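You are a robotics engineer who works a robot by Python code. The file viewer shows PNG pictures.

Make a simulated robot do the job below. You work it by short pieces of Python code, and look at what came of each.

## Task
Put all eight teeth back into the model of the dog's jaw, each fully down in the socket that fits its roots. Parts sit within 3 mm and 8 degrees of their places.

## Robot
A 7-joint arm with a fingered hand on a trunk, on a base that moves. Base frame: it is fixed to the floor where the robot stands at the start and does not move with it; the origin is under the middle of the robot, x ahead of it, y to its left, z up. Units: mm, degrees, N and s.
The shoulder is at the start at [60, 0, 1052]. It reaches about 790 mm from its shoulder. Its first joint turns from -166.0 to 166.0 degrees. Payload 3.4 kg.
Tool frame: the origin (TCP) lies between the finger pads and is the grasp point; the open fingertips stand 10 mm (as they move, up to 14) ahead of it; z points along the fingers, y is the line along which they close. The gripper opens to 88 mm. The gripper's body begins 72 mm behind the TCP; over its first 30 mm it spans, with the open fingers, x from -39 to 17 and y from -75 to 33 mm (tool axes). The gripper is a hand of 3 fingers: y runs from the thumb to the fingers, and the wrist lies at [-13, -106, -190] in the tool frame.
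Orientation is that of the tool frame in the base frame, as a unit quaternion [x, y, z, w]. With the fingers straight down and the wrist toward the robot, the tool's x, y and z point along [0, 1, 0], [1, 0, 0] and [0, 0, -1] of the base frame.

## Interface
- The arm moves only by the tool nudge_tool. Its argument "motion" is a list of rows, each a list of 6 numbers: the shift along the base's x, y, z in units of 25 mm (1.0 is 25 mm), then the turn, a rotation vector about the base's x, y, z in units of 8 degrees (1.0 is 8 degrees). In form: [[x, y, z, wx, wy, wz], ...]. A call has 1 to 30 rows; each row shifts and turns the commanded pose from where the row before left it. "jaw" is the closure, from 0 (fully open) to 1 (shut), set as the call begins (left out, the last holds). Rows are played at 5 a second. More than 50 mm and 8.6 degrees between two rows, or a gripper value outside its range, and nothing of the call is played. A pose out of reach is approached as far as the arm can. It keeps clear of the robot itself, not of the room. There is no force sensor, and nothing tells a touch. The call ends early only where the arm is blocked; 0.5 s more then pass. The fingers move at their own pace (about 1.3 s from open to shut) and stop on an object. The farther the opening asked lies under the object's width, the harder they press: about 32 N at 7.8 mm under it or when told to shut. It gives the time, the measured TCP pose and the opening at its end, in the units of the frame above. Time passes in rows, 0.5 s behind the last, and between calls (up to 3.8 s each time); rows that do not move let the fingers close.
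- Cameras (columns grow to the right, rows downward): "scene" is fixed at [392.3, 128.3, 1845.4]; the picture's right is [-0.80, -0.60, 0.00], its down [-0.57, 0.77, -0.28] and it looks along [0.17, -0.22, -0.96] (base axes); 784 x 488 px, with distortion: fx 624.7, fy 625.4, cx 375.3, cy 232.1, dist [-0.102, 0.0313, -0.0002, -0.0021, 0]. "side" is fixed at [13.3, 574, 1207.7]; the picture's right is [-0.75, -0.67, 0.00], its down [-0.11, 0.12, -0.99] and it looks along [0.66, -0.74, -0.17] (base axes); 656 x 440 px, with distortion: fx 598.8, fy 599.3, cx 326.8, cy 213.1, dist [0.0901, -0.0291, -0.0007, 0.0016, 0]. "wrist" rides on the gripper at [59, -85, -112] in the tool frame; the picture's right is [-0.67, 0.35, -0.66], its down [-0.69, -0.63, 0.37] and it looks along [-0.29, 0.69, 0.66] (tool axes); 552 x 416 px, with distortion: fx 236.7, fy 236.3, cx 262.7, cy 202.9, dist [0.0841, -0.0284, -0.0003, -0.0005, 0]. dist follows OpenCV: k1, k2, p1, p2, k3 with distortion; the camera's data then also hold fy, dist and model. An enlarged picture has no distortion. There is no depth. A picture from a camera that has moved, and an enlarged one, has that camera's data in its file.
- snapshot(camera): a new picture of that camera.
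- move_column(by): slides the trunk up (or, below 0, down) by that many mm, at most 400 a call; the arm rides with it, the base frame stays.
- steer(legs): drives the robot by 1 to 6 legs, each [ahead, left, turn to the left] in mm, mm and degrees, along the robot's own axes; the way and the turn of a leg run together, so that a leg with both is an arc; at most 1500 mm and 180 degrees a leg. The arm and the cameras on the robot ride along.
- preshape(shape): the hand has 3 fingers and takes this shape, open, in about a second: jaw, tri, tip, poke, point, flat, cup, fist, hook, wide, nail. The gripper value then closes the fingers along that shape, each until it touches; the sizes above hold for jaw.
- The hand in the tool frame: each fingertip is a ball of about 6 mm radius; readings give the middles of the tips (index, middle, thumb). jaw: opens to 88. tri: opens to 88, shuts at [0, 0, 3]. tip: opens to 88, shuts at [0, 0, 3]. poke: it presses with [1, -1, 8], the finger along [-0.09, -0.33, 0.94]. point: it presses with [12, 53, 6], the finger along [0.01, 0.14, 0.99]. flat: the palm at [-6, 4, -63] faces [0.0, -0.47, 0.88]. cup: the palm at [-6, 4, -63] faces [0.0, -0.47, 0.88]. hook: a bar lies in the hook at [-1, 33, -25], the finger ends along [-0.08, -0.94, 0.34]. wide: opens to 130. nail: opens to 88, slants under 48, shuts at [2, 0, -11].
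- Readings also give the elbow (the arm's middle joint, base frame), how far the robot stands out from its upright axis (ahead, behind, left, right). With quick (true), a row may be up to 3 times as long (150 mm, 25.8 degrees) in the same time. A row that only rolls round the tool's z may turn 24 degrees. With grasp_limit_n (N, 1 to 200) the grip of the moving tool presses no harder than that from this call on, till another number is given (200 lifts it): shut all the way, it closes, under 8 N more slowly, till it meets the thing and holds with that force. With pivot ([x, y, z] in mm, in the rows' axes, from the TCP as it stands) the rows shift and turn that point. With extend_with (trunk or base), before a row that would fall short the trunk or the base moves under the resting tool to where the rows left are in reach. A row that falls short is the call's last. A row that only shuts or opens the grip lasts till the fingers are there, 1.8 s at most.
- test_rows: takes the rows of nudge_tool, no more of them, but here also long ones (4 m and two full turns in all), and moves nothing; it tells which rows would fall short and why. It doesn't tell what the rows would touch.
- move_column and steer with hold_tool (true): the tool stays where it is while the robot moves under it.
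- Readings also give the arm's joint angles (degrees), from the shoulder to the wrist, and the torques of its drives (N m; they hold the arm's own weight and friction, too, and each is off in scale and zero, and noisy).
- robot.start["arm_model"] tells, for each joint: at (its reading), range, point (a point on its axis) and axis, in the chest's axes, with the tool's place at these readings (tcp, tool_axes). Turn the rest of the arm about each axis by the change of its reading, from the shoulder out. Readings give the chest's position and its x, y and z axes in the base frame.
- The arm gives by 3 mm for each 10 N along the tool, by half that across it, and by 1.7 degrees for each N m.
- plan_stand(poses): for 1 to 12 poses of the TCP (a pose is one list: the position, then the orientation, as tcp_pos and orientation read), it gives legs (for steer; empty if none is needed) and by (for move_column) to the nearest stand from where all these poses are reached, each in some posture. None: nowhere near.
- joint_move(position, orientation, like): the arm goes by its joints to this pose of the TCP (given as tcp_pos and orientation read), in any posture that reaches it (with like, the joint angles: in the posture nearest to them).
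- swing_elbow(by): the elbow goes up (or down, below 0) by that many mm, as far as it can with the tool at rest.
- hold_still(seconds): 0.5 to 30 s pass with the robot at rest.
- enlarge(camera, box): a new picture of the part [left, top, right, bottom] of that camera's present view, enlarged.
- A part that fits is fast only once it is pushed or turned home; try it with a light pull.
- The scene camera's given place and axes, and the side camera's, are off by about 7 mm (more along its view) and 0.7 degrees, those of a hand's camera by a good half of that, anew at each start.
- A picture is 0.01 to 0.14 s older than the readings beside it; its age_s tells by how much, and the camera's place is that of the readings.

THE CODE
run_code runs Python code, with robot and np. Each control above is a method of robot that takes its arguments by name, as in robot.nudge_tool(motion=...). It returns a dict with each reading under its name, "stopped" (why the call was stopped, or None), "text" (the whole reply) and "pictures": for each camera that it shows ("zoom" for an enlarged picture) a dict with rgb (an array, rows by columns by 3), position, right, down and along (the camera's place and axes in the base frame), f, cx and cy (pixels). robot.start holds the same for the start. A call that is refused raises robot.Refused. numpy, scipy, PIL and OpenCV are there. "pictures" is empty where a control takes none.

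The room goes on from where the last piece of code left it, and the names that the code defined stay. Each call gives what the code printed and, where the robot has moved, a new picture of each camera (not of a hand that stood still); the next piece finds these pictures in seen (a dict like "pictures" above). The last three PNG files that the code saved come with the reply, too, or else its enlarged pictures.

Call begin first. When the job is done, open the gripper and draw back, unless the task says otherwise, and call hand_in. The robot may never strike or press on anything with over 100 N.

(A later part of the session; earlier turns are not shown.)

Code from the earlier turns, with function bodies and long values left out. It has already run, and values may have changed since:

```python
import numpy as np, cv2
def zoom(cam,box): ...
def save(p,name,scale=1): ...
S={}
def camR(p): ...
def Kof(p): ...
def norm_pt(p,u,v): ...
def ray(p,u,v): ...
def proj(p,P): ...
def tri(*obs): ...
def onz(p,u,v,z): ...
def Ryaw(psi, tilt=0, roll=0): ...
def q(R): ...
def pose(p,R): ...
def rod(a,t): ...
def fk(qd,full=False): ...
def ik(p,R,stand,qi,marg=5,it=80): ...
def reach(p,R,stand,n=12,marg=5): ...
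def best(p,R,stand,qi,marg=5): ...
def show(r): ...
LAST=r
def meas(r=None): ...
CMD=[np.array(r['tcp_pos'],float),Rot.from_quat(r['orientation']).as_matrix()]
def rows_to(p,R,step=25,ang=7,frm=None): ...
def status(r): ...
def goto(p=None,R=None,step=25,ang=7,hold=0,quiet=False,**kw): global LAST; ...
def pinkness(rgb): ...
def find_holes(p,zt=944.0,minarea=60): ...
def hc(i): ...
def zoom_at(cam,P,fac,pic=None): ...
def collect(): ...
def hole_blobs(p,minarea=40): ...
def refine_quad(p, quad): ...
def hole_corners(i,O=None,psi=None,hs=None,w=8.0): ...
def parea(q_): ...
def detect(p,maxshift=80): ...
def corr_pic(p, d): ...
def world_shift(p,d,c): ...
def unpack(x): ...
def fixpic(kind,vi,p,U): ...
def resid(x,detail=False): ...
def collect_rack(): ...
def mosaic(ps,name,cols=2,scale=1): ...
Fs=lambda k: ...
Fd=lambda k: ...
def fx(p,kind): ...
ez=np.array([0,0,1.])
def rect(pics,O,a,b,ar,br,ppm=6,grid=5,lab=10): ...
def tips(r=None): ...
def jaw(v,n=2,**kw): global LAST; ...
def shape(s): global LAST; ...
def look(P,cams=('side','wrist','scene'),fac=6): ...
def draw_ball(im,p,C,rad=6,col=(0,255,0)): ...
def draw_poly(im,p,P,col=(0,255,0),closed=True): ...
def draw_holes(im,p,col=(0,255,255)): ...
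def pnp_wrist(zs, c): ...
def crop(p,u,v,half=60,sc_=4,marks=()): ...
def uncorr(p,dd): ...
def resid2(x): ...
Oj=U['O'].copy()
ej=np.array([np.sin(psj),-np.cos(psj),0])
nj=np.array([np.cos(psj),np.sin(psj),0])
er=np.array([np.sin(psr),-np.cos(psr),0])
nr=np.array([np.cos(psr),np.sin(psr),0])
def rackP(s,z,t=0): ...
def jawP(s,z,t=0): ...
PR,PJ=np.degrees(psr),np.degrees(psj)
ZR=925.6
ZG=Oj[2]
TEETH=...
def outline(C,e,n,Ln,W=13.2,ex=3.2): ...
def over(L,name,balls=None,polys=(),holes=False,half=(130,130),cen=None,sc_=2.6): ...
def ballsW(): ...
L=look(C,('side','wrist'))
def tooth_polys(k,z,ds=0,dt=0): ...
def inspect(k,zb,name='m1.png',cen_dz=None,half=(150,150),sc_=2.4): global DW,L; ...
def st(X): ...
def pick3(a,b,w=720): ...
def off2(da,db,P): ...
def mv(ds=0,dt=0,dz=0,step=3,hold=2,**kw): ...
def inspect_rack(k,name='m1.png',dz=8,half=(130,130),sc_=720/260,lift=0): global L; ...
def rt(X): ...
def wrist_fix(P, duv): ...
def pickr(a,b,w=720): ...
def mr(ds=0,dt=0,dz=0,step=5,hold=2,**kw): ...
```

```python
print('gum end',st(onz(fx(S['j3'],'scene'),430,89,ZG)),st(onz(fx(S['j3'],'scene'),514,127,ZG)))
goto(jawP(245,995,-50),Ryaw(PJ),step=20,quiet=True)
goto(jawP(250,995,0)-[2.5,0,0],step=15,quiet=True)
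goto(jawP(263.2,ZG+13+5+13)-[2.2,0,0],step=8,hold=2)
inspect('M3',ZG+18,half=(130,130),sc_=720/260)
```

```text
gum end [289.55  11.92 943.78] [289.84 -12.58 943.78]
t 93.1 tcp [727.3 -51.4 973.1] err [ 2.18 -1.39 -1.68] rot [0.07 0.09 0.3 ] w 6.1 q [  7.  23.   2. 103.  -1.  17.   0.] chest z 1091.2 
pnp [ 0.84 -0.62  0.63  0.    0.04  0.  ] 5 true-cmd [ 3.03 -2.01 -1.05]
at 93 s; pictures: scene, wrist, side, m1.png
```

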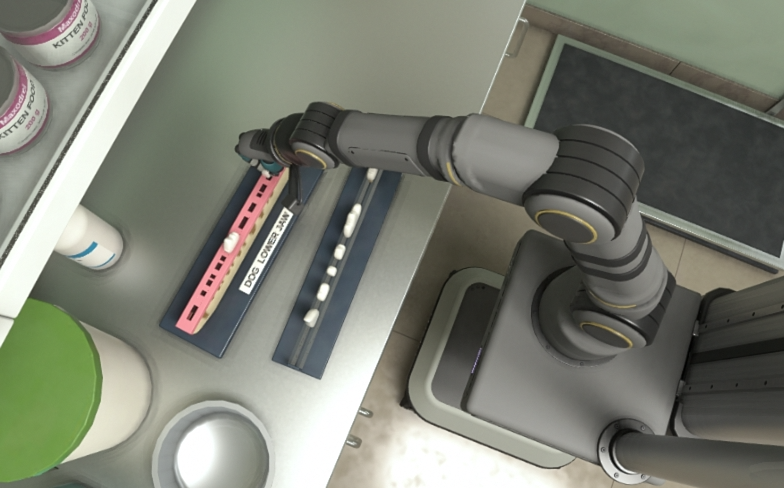

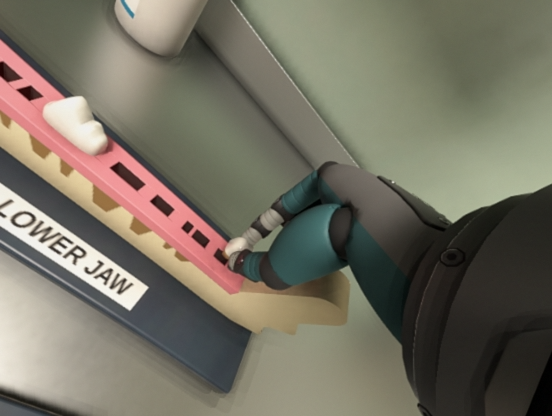

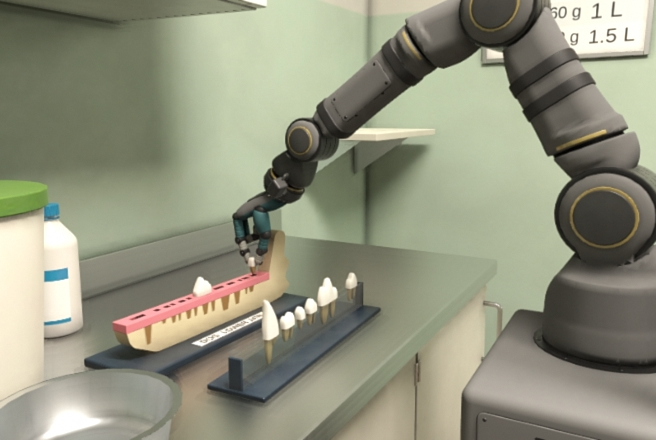

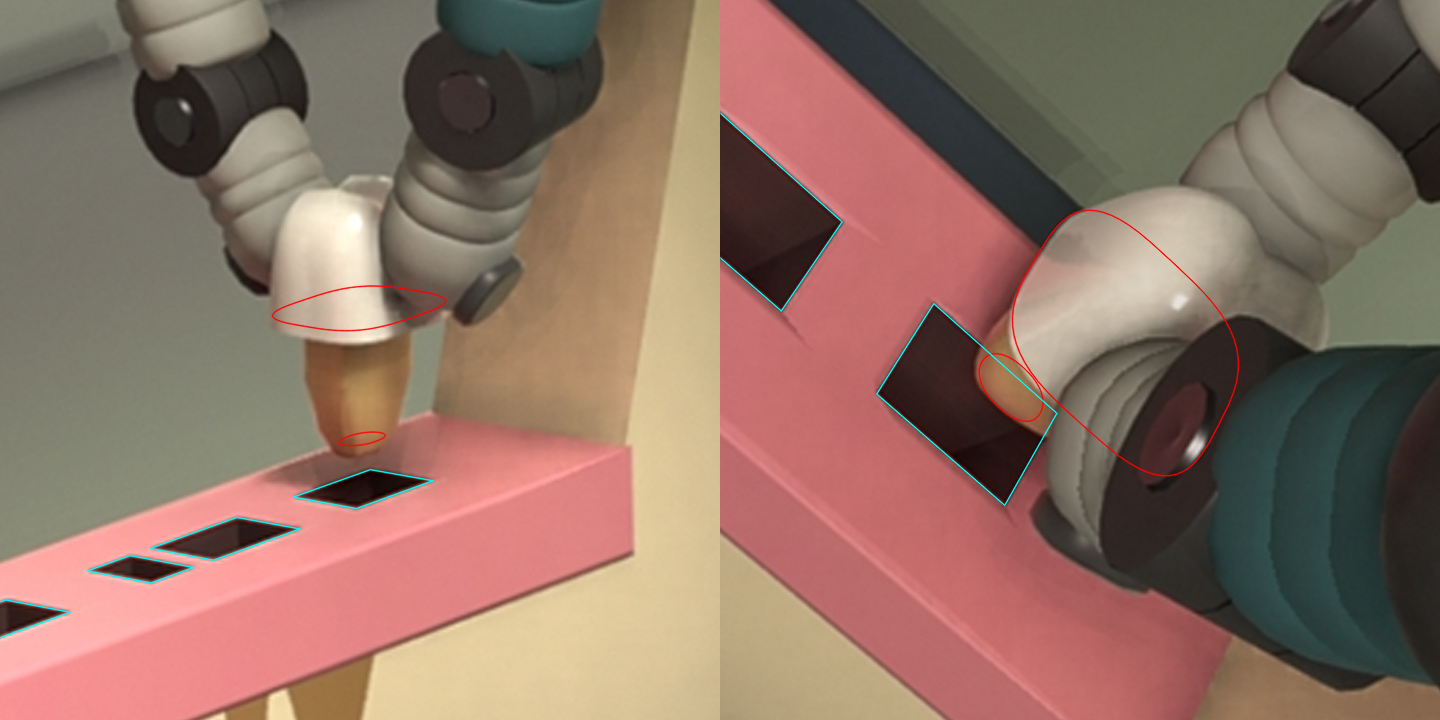

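```python
d=off2((-5,13),(-2,8),jawP(263.68,ZG+10))
mv(-d[0],-d[1],0,hold=1,quiet=True);mv(dz=-9,step=2.5)
inspect('M3',ZG+18+d[2]-9,half=(130,130),sc_=720/260)
```

```text
offset s,t,z [ 0.7   0.81 -1.65] res 0.33
t 95.0 tcp [727.4 -50.2 964.2] err [ 3.21 -0.74 -1.58] rot [0.07 0.09 0.3 ] w 6.1 q [  6.  24.   2. 104.  -2.  16.   1.] chest z 1091.2 
pnp [ 1.65 -0.17  1.06 -0.04  0.03  0.09] 5 true-cmd [ 4.86 -0.9  -0.52]
at 95 s; pictures: scene, wrist, side, m1.png
```

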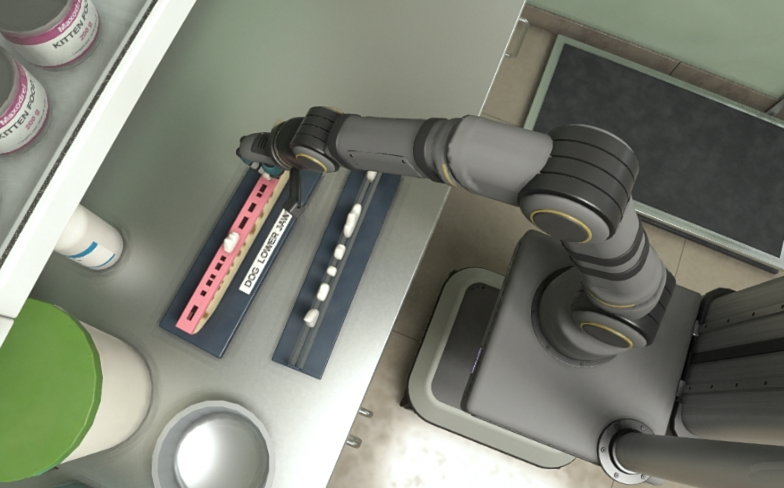

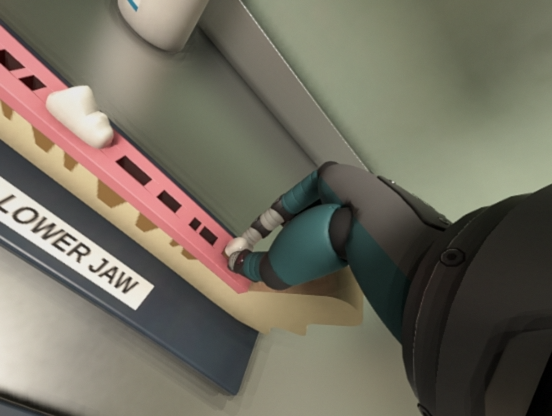

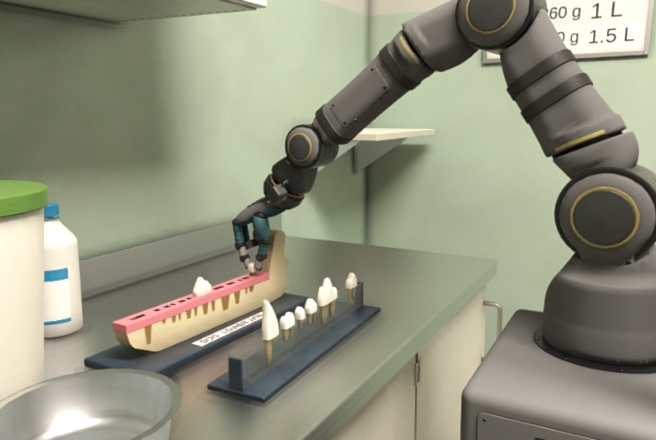

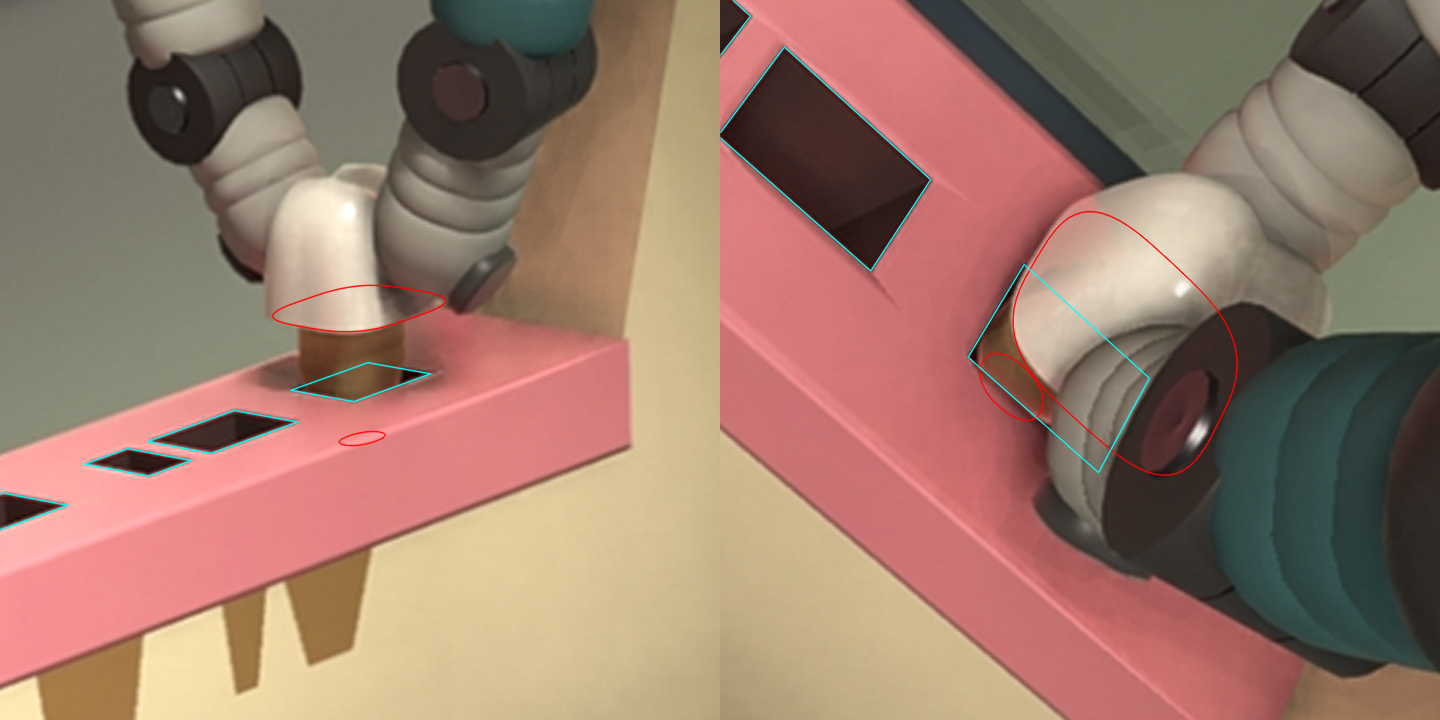

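```python
d=off2((-9,2),(-2,-4),jawP(263.68,ZG+7))
mv(-d[0],-d[1],-1,hold=0,quiet=True);mv(dz=-7.3,step=2)
inspect('M3',ZG,cen_dz=-3,half=(130,130),sc_=720/260)
```

```text
offset s,t,z [-0.24  0.58 -0.3 ] res 0.28
t 96.9 tcp [726.4 -50.5 957. ] err [ 2.74 -0.7  -0.48] rot [0.07 0.09 0.3 ] w 6.1 q [  6.  24.   2. 104.  -2.  14.   1.] chest z 1091.2 
pnp [ 2.    1.27  1.57 -0.02  0.04  0.12] 5 true-cmd [4.74 0.57 1.09]
at 97 s; pictures: scene, wrist, side, m1.png
```

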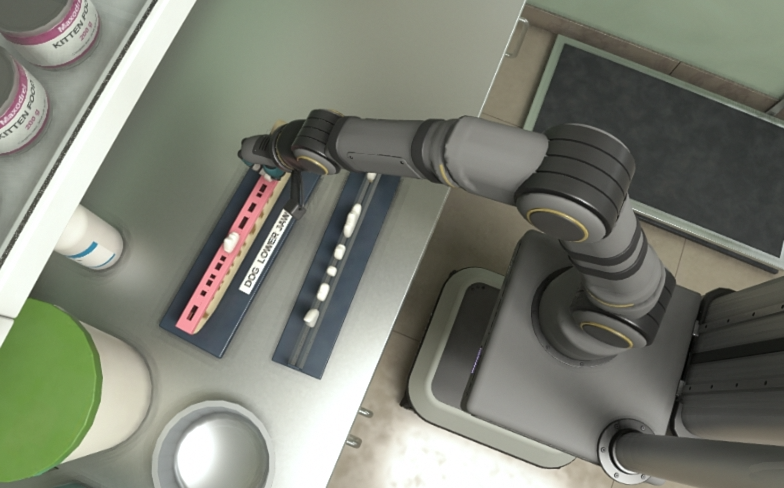

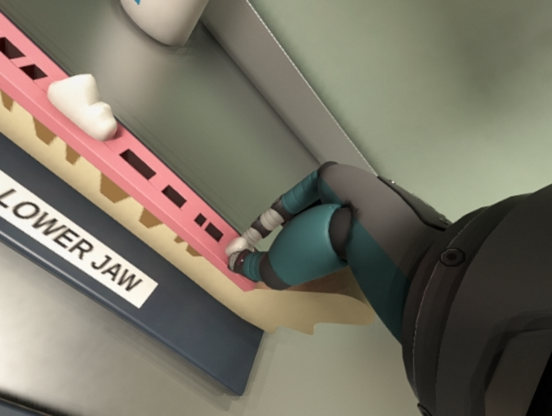

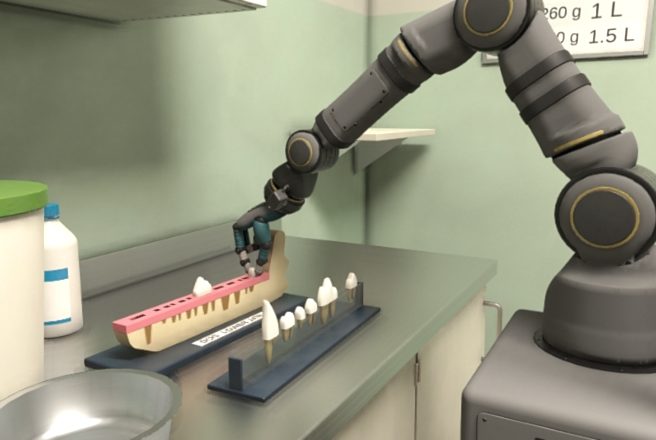

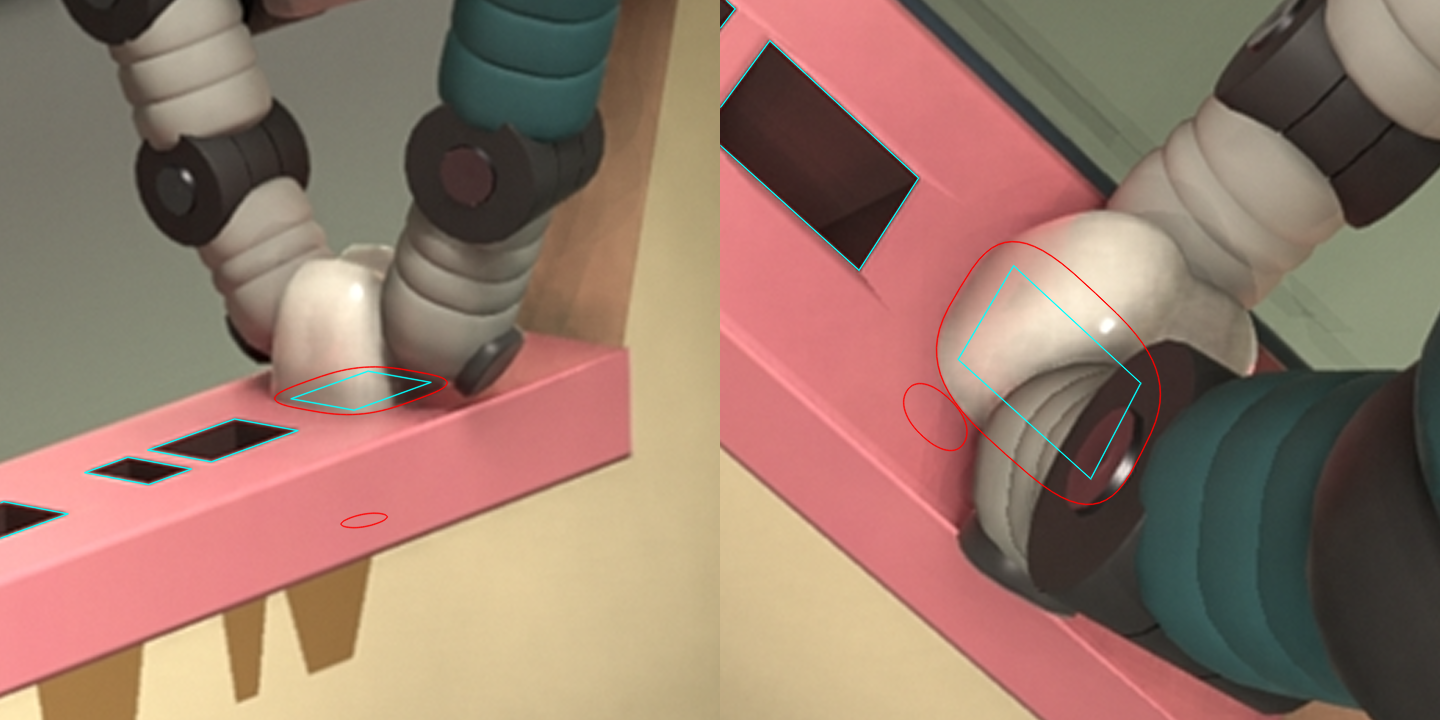

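```python
jaw(0.68,n=3)
mv(dz=25,step=8,hold=0,quiet=True);mv(ds=-15,dz=25,step=12,hold=1)
inspect('M3',ZG,'m2.png',cen_dz=-5,half=(110,110),sc_=720/220)
goto(rackP(150.1,1005)-[1.5,-1,0],Ryaw(PR),step=25,quiet=True)
goto(rackP(150.1,953)-[1.5,-1,0],step=12,hold=2)
inspect_rack('P1',dz=12)
```

```text
jaw 0.68 w 26.2 [[0.8, 19.7, 4.1], [-7.3, -2.9, -40.0], [-0.6, -21.6, 2.7]] 
t 101.1 tcp [ 722.1  -36.5 1006.4] err [ 1.07 -1.47 -1.08] rot [0.  0.  0.3] w 26.3 q [  3.  19.   1. 102.  -3.  22.   4.] chest z 1091.2 
pnp [ 1.85  0.34  1.06 -0.03 -0.01  0.08] 7 true-cmd [ 2.92 -1.12 -0.02]
t 105.3 tcp [564.1   9.1 951.1] err [ 1.71 -0.15 -1.9 ] rot [-0.18  0.14 -0.31] w 26.3 q [ -2.   0.  10. 138. -54.   9.  63.] chest z 1091.2 
tcp s,t,z [149.34   0.43 951.1 ] tips [[0.8, 19.7, 4.1], [-7.3, -2.9, -40.0], [-0.6, -21.6, 2.7]]
at 105 s; pictures: scene, wrist, side, m2.png, m1.png
```

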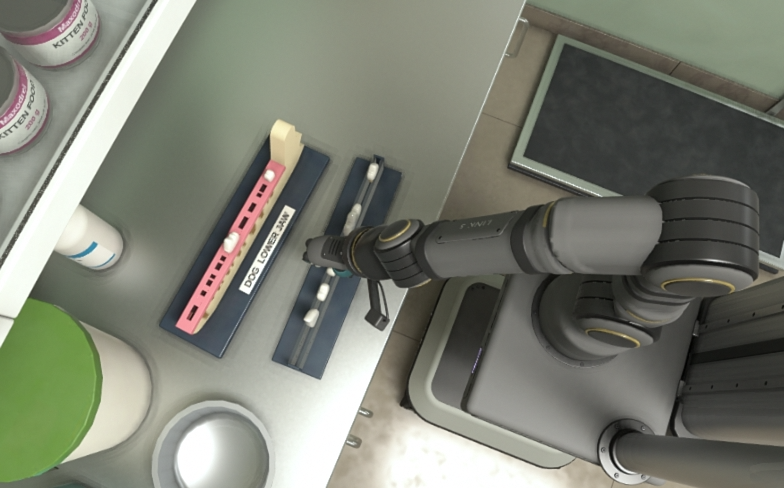

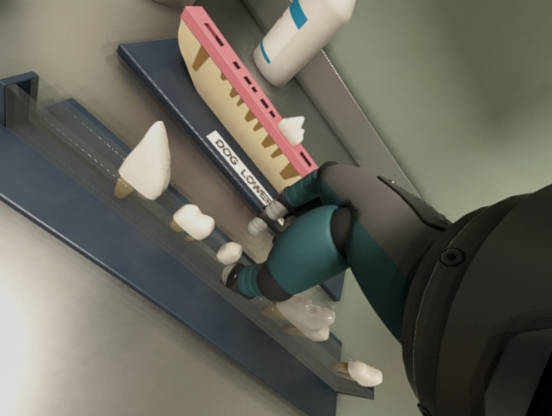

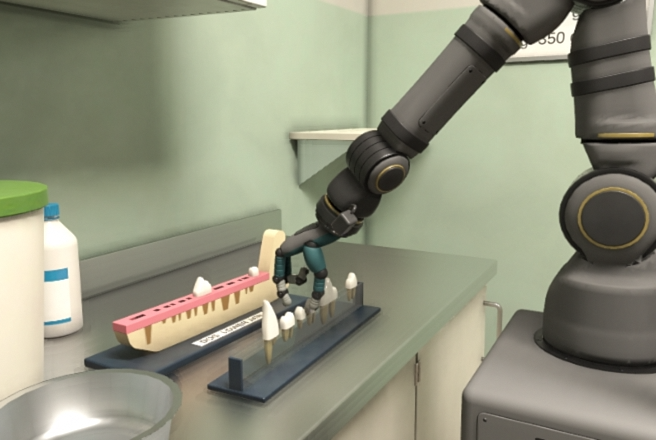

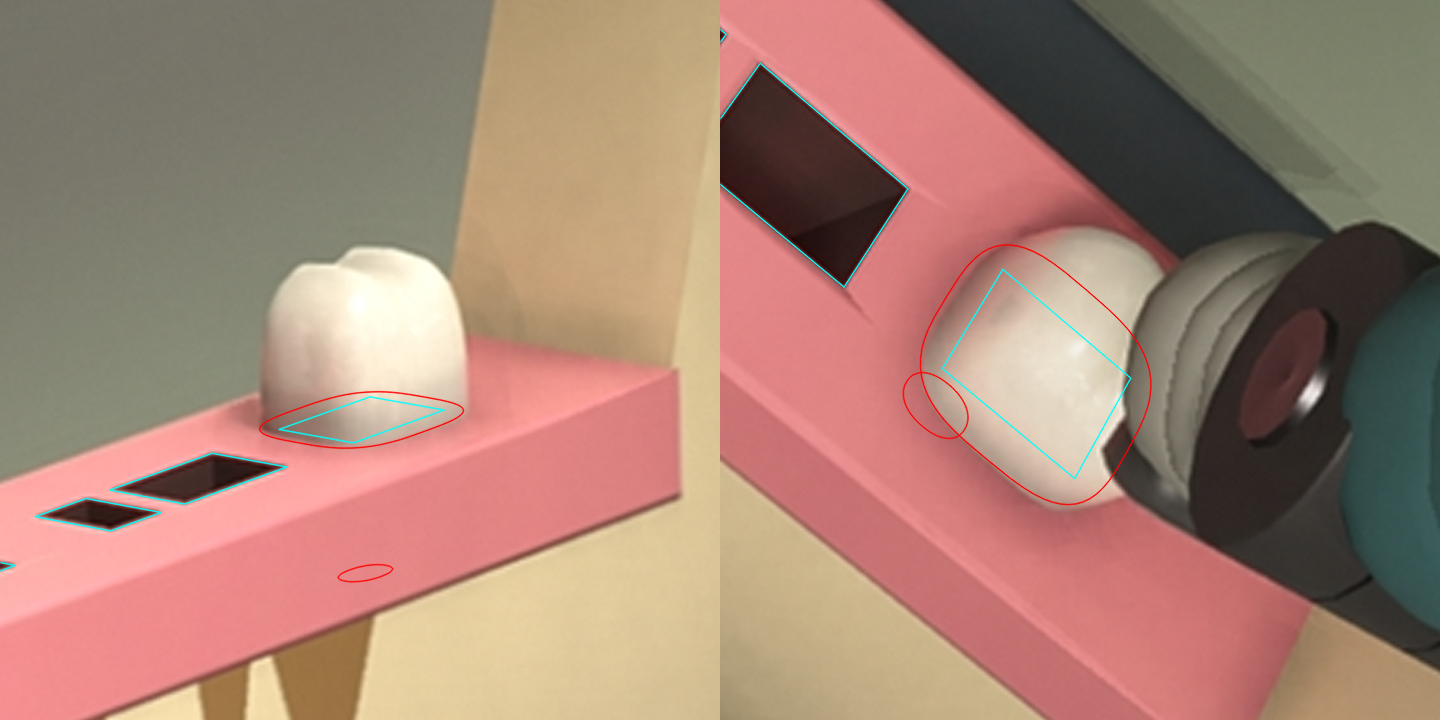

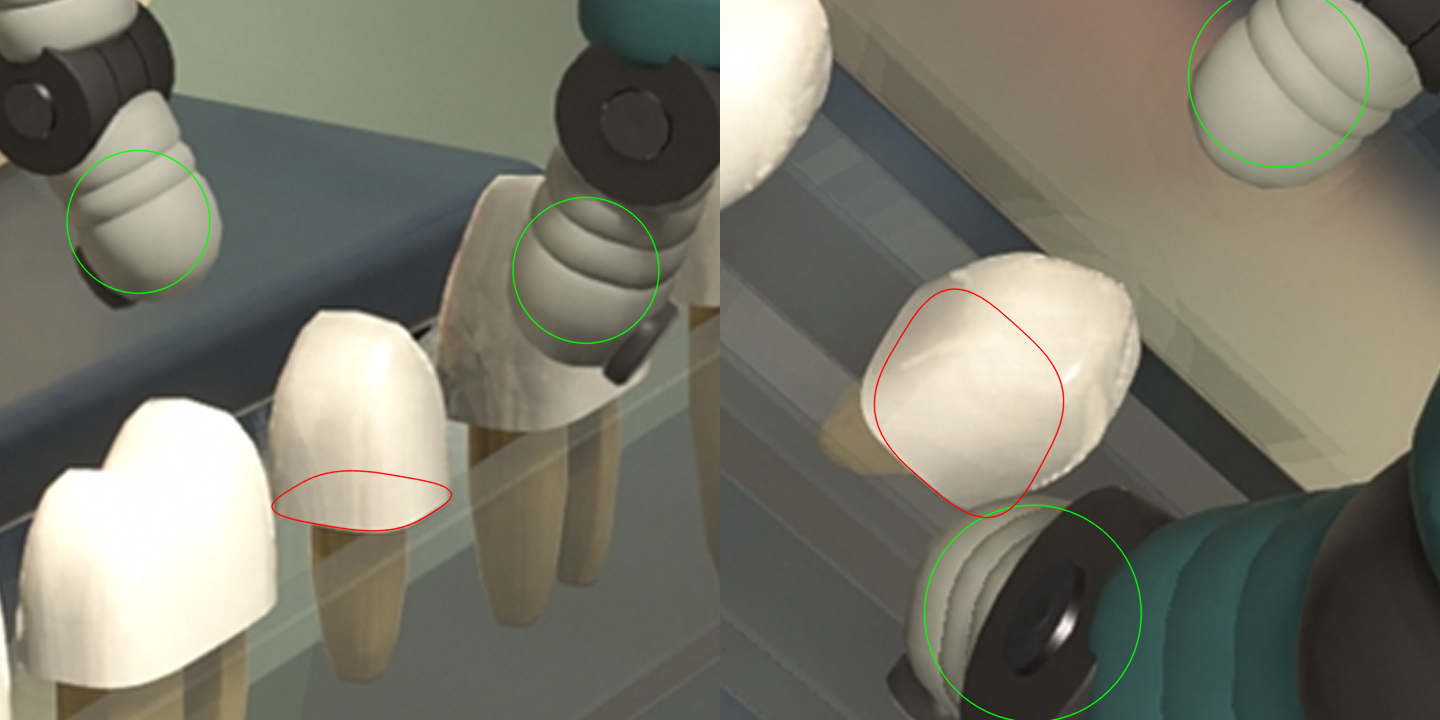

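```python
wrist_fix(rackP(150.1,ZR),np.array([-12,-12]))
a=pickr((581,291),(1012,608));b=pickr((150,230),(1277,102));m=(a+b)/2;print(m)
mr(150.1-m[0],-m[1]*0.7,ZR+8-m[2])
jaw(0.76)
jaw(1.0,n=6,grasp_limit_n=8)
inspect_rack('P1',dz=5)
```

```text
wrist shift s,t 1.1625491904723706 -0.08035182171142011
rack s,t,z [150.81 -20.42 946.23] res 0.17
rack s,t,z [151.48  20.35 945.15] res 0.33
[151.14  -0.03 945.69]
t 106.5 tcp [564.2  10.4 940.3] err [ 2.07  0.14 -0.61] rot [-0.18  0.14 -0.31] w 26.3 q [ -4.   3.   9. 139. -72.   8.  81.] chest z 1091.2 
jaw 0.76 w 19.2 [[1.7, 14.2, 3.6], [-8.2, -3.0, -39.6], [-0.4, -16.3, 2.4]] 
jaw 1.0 w 7.7 [[0.9, 7.5, 3.8], [-7.0, -2.2, -48.2], [0.2, -11.1, 1.5]] 
tcp s,t,z [148.04   0.99 940.4 ] tips [[0.9, 7.5, 3.8], [-7.0, -2.2, -48.2], [0.2, -11.1, 1.5]]
at 109 s; pictures: scene, wrist, side, m1.png
```

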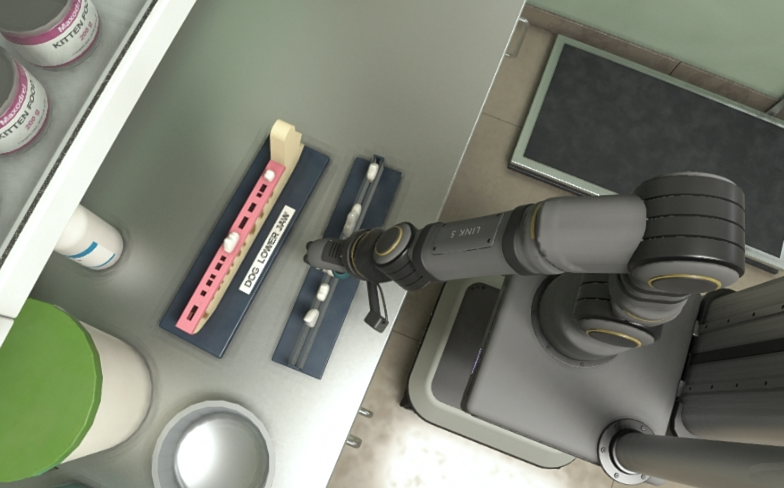

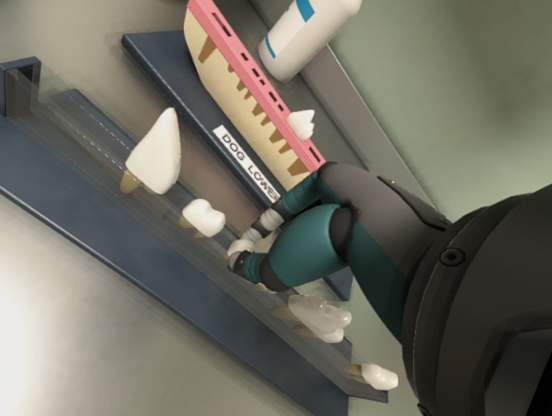

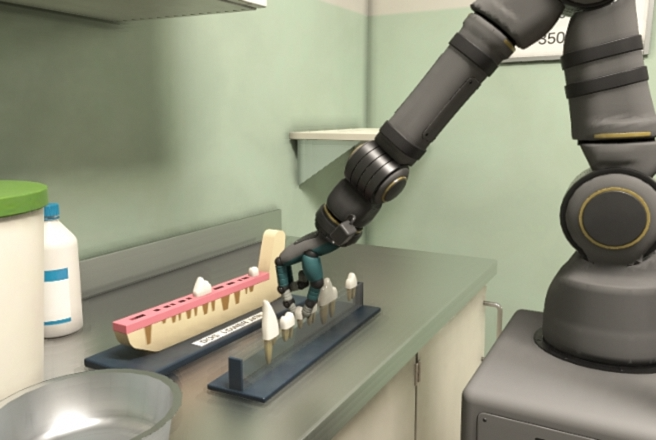

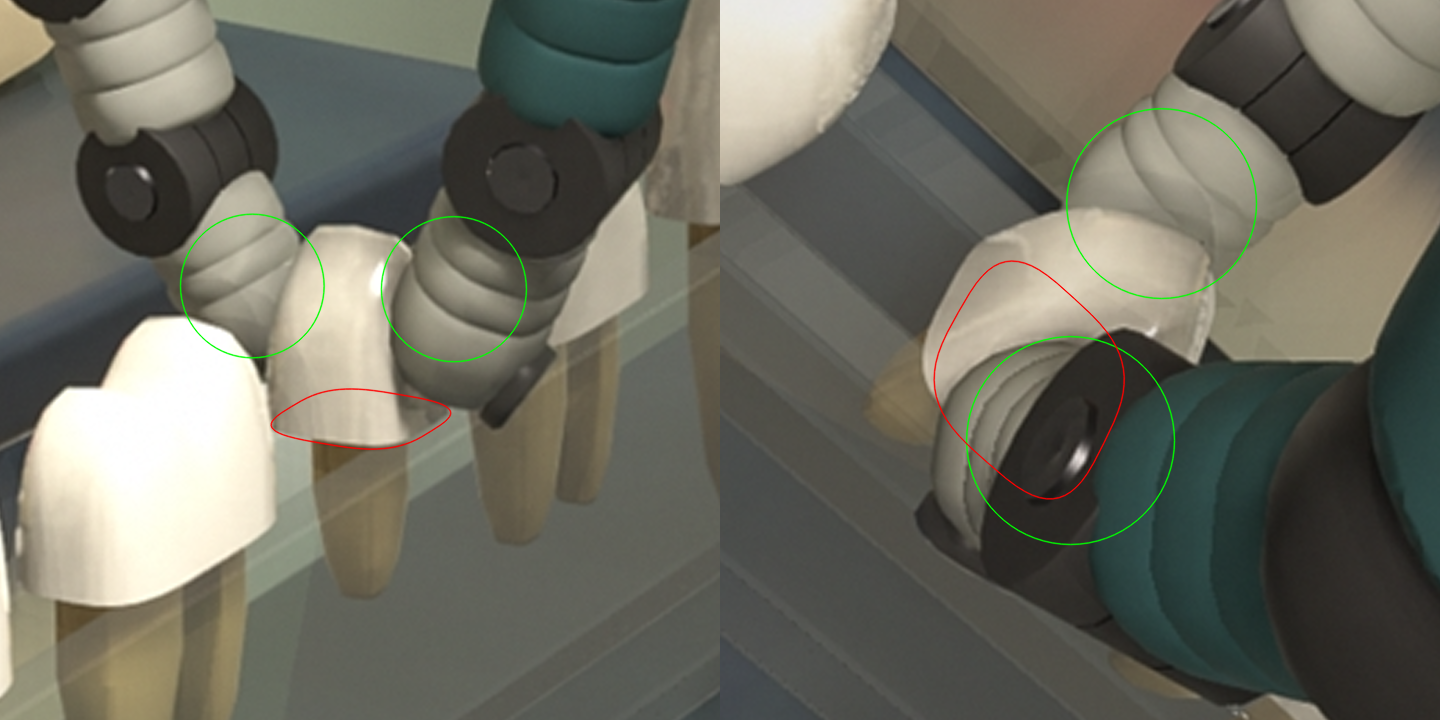

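```python
def check_hold():
    w=LAST['grip_width']
    if w<3: raise RuntimeError('tooth lost? width %s'%w)
mr(dz=20,hold=0,quiet=True);mr(dz=50,step=12,hold=0);check_hold()
goto(jawP(62.37,CMD[0][2])-[3,0,0],Ryaw(PJ),step=18,quiet=True)
goto(jawP(62.37,ZG+15+5+14.5)-[3,0,0],step=8,hold=2)
inspect('P1',ZG+20,half=(130,130),sc_=720/260)
```

```text
t 112.2 tcp [ 562.5    9.6 1009.5] err [ 0.37 -0.66 -1.41] rot [-0.18  0.14 -0.31] w 7.7 q [ -8.  -8.   5. 134. -20.  19.  28.] chest z 1091.2 
t 117.0 tcp [690.6 148.2 976.8] err [ 1.45  0.48 -1.48] rot [ 0.16  0.01 -0.02] w 7.8 q [-17.  31.   6.  90. -39.  30.  55.] chest z 1091.2 
pnp [ 0.59  0.71 -1.27  0.04  0.    0.18] 3 true-cmd [ 2.05  1.19 -2.74]
at 117 s; pictures: scene, wrist, side, m1.png
```

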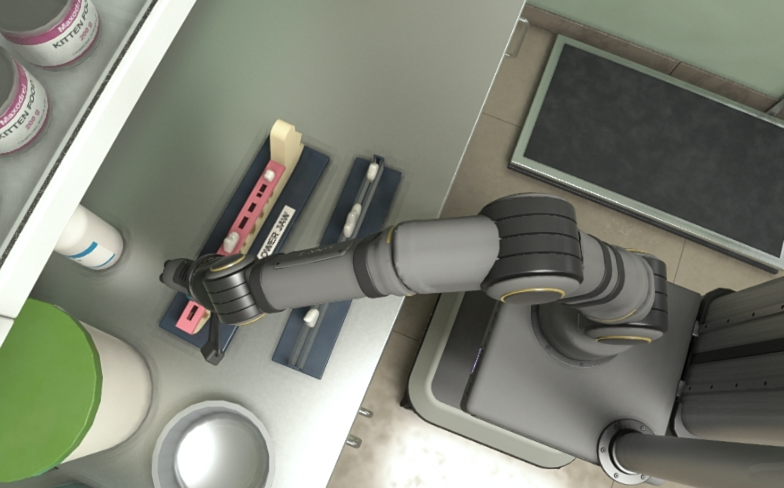

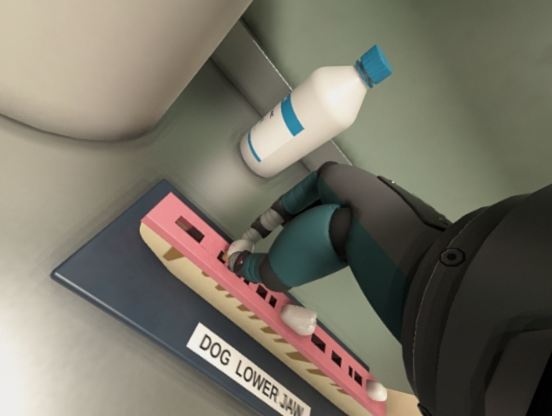

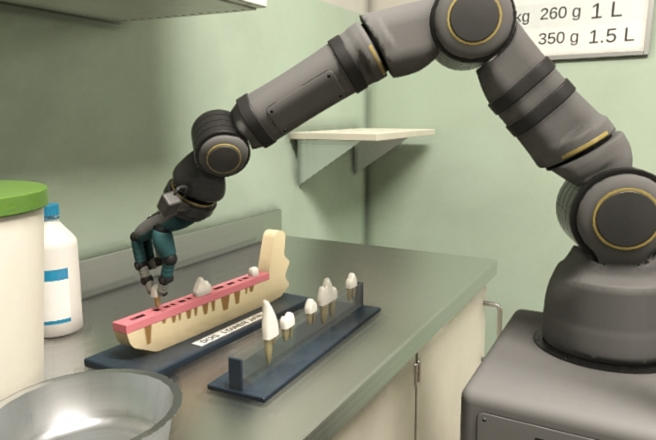

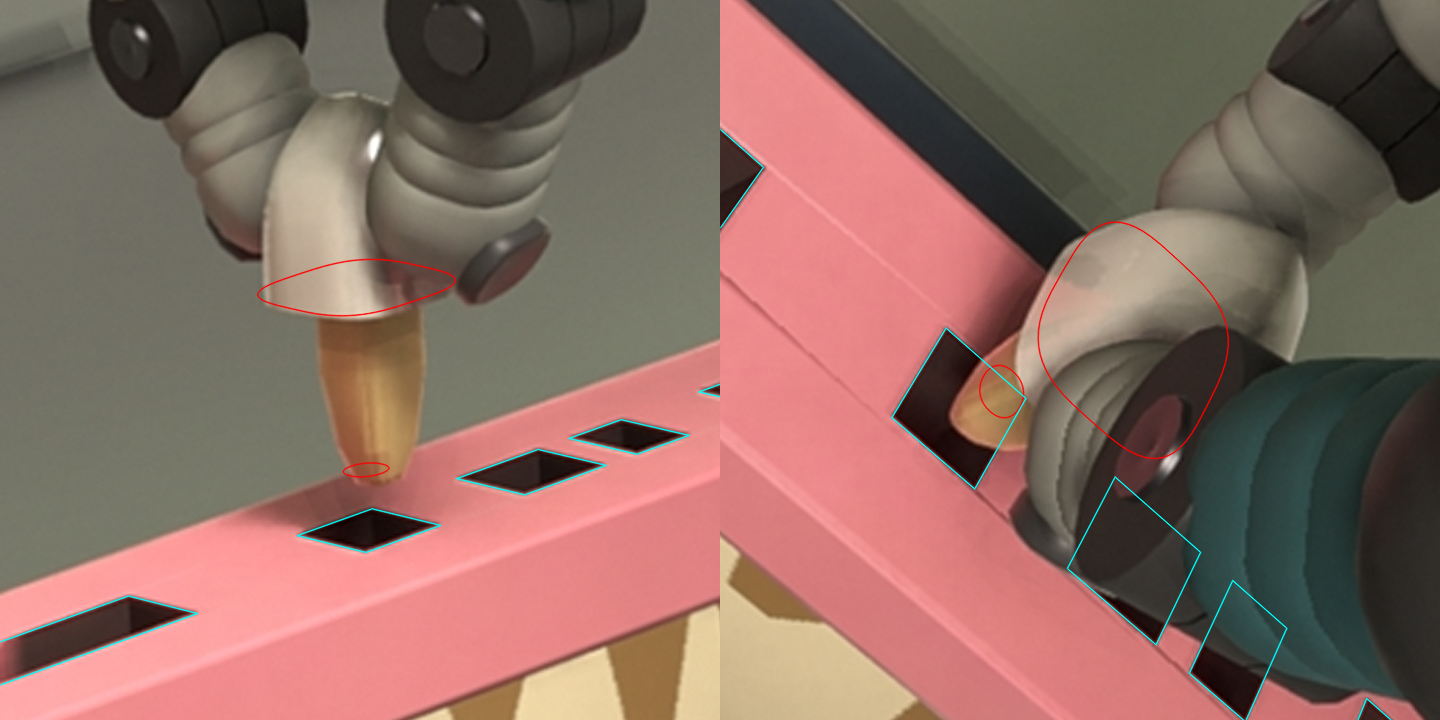

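```python
d=off2((12,10),(-27,26),jawP(62.37,ZG+5));d2=off2((8,5),(-20,22),jawP(62.37,ZG+20))
zb=ZG+20+(d[2]+d2[2])/2;d=(d+d2)/2
mv(-d[0],-d[1],0,hold=1,quiet=True);mv(dz=-8,step=2.5);zb-=8
inspect('P1',zb,half=(130,130),sc_=720/260)
```

```text
offset s,t,z [-0.82 -2.54 -0.16] res 0.2
offset s,t,z [-0.7  -2.06  0.1 ] res 0.26
t 118.9 tcp [693.4 147.2 969. ] err [ 1.86 -0.17 -1.28] rot [ 0.16  0.01 -0.02] w 7.8 q [-15.  32.   9.  90. -42.  30.  57.] chest z 1091.3 
pnp [ 0.8   0.06 -0.42  0.05 -0.    0.09] 2 true-cmd [ 2.66 -0.12 -1.7 ]
at 119 s; pictures: scene, wrist, side, m1.png
```

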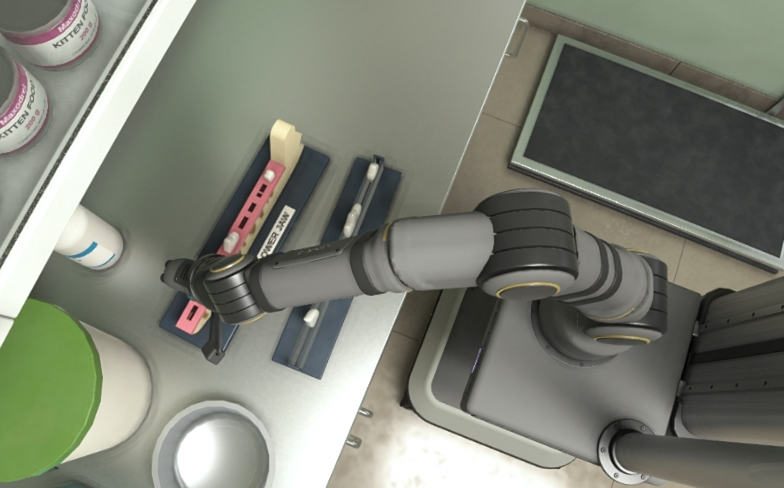

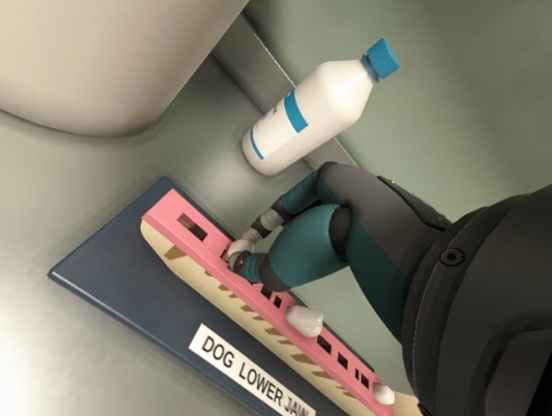

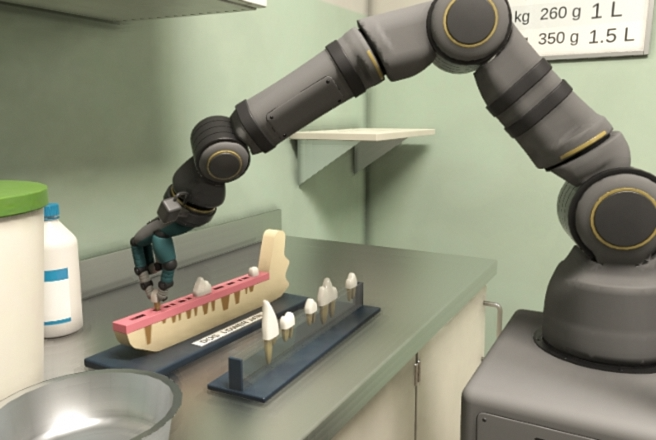

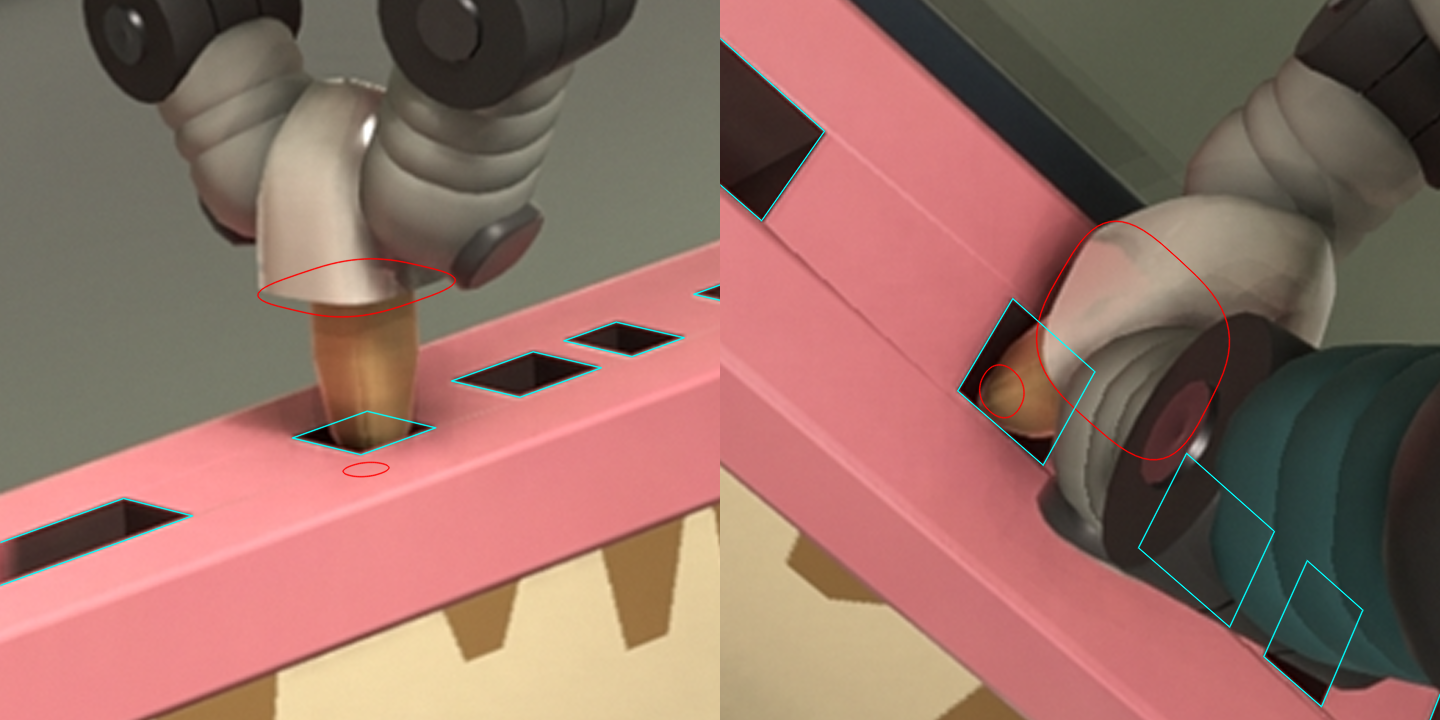

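```python
d=off2((2,-11),(5,3),jawP(62.37,zb))
mv(-d[0]*0.5,-d[1]*0.5,-1,hold=0,quiet=True);mv(dz=-(zb+d[2]-ZG),step=2)
inspect('P1',ZG,cen_dz=-3,half=(130,130),sc_=720/260)
```

```text
offset s,t,z [-0.11 -0.53  1.02] res 0.08
t 121.4 tcp [693.4 147.8 957. ] err [1.59 0.44 0.71] rot [0.16 0.01 0.05] w 7.6 q [-16.  34.   7.  90. -43.  28.  59.] chest z 1091.4 
pnp [0. 0. 0. 0. 0. 0.] 0 true-cmd [1.59 0.44 0.71]
at 121 s; pictures: scene, wrist, side, m1.png
```

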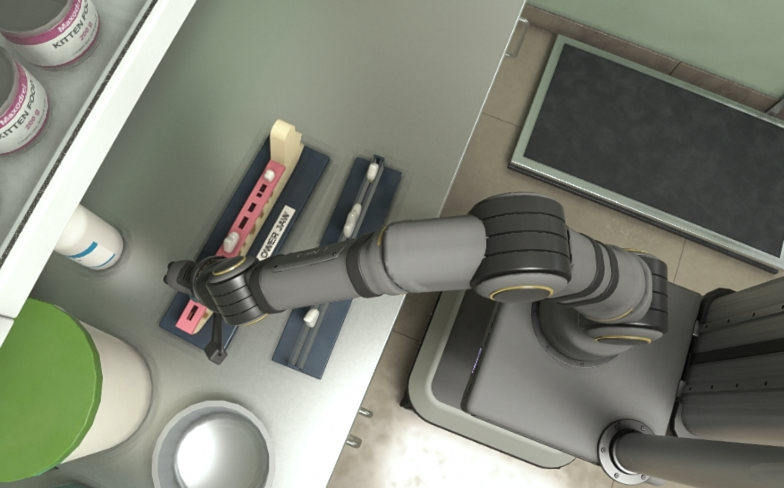

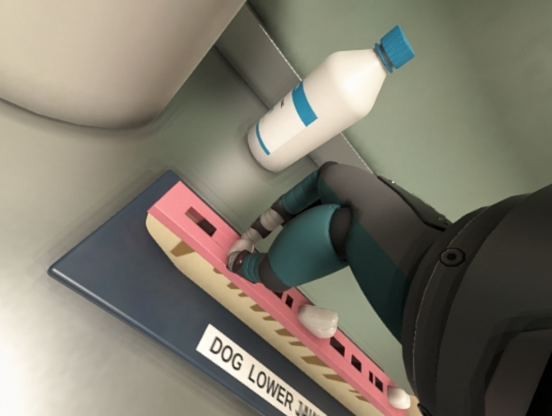

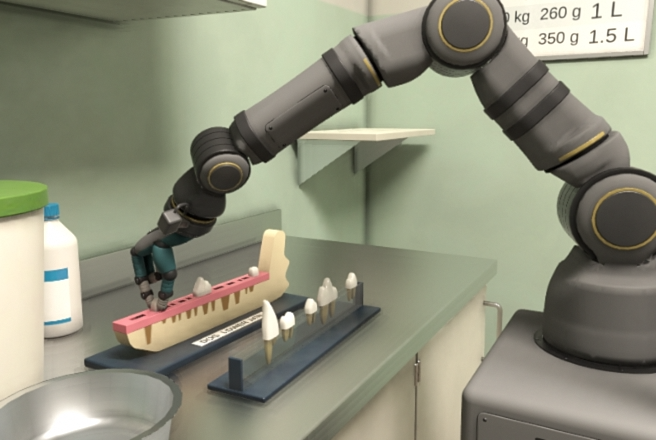

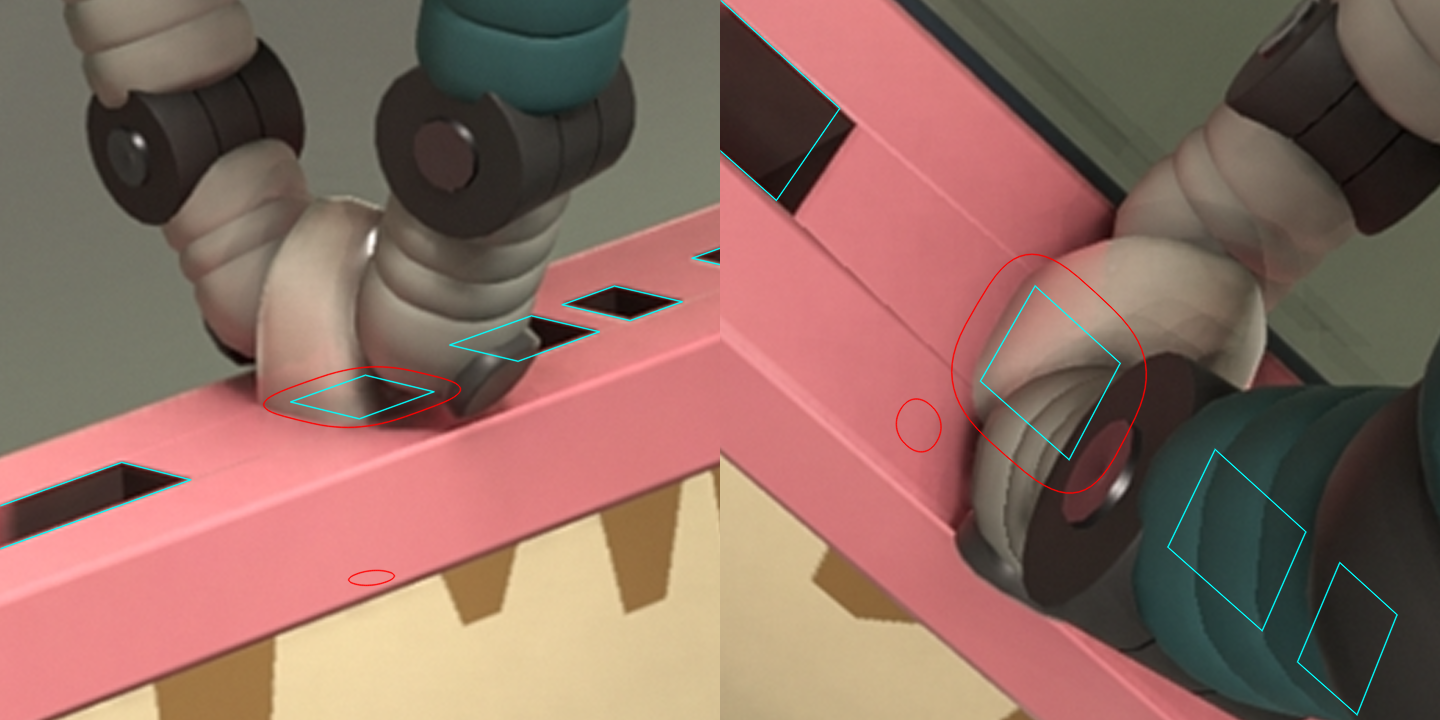

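```python
jaw(0.68,n=3)
mv(dz=25,step=8,hold=0,quiet=True);mv(ds=25,dz=25,step=12,hold=1)
inspect('P1',ZG,'m2.png',cen_dz=-5,half=(110,110),sc_=720/220)
goto(rackP(180,1015)-[1.5,0,0],Ryaw(PR),step=25,quiet=True)
shape('jaw');jaw(0.68)
def topview(s0,s1,name,ppm=10):
    pic=fx(robot.snapshot(camera='scene')['pictures']['scene'],'scene')
    zs=[fx(zoom_at('scene',jawP(s,ZG),6,pic),'scene') for s in np.arange(s0+30,s1+20,70)]
    return rect(zs,Oj,ej,nj,(s0,s1),(-18,18),ppm)
save(topview(20,120,''),'m3.png')
TEETH['P2'].update(s=181.9,L=22.7)
goto(rackP(181.9-2-1,956)-[1.5,-1,0],step=12,hold=2)
inspect_rack('P2',dz=14,half=(150,150),sc_=2.4)
```

```text
jaw 0.68 w 27.1 [[0.2, 19.7, 3.9], [-7.9, -4.9, -39.5], [0.0, -20.9, 2.7]] 
t 125.8 tcp [ 697.4  122.8 1004.5] err [ 1.21  0.05 -1.79] rot [ 0.16  0.01 -0.02] w 27.2 q [-10.  27.  12.  91. -36.  32.  49.] chest z 1091.3 
pnp [ 0.04  1.49 -0.46 -0.    0.    0.11] 6 true-cmd [ 1.25  1.54 -2.25]
jaw 77.6 [[4.0, 49.8, 2.8], [-8.9, 45.3, 4.2], [0.3, -48.4, 1.0]]
jaw 0.68 w 28.2 [[5.5, 19.2, 3.6], [-9.2, 19.9, 2.9], [-0.6, -20.8, 2.4]] 
t 132.1 tcp [571.2 -18.  954.6] err [ 1.23  0.53 -1.4 ] rot [0.32 0.04 0.01] w 28.0 q [  8.  -1.  14. 139. -25.   6.  29.] chest z 1091.3 
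tcp s,t,z [177.35   0.14 954.6 ] tips [[4.8, 20.3, 3.4], [-9.2, 19.9, 2.9], [-0.6, -20.8, 2.4]]
at 132 s; pictures: scene, wrist, side, m2.png, m3.png, m1.png
```

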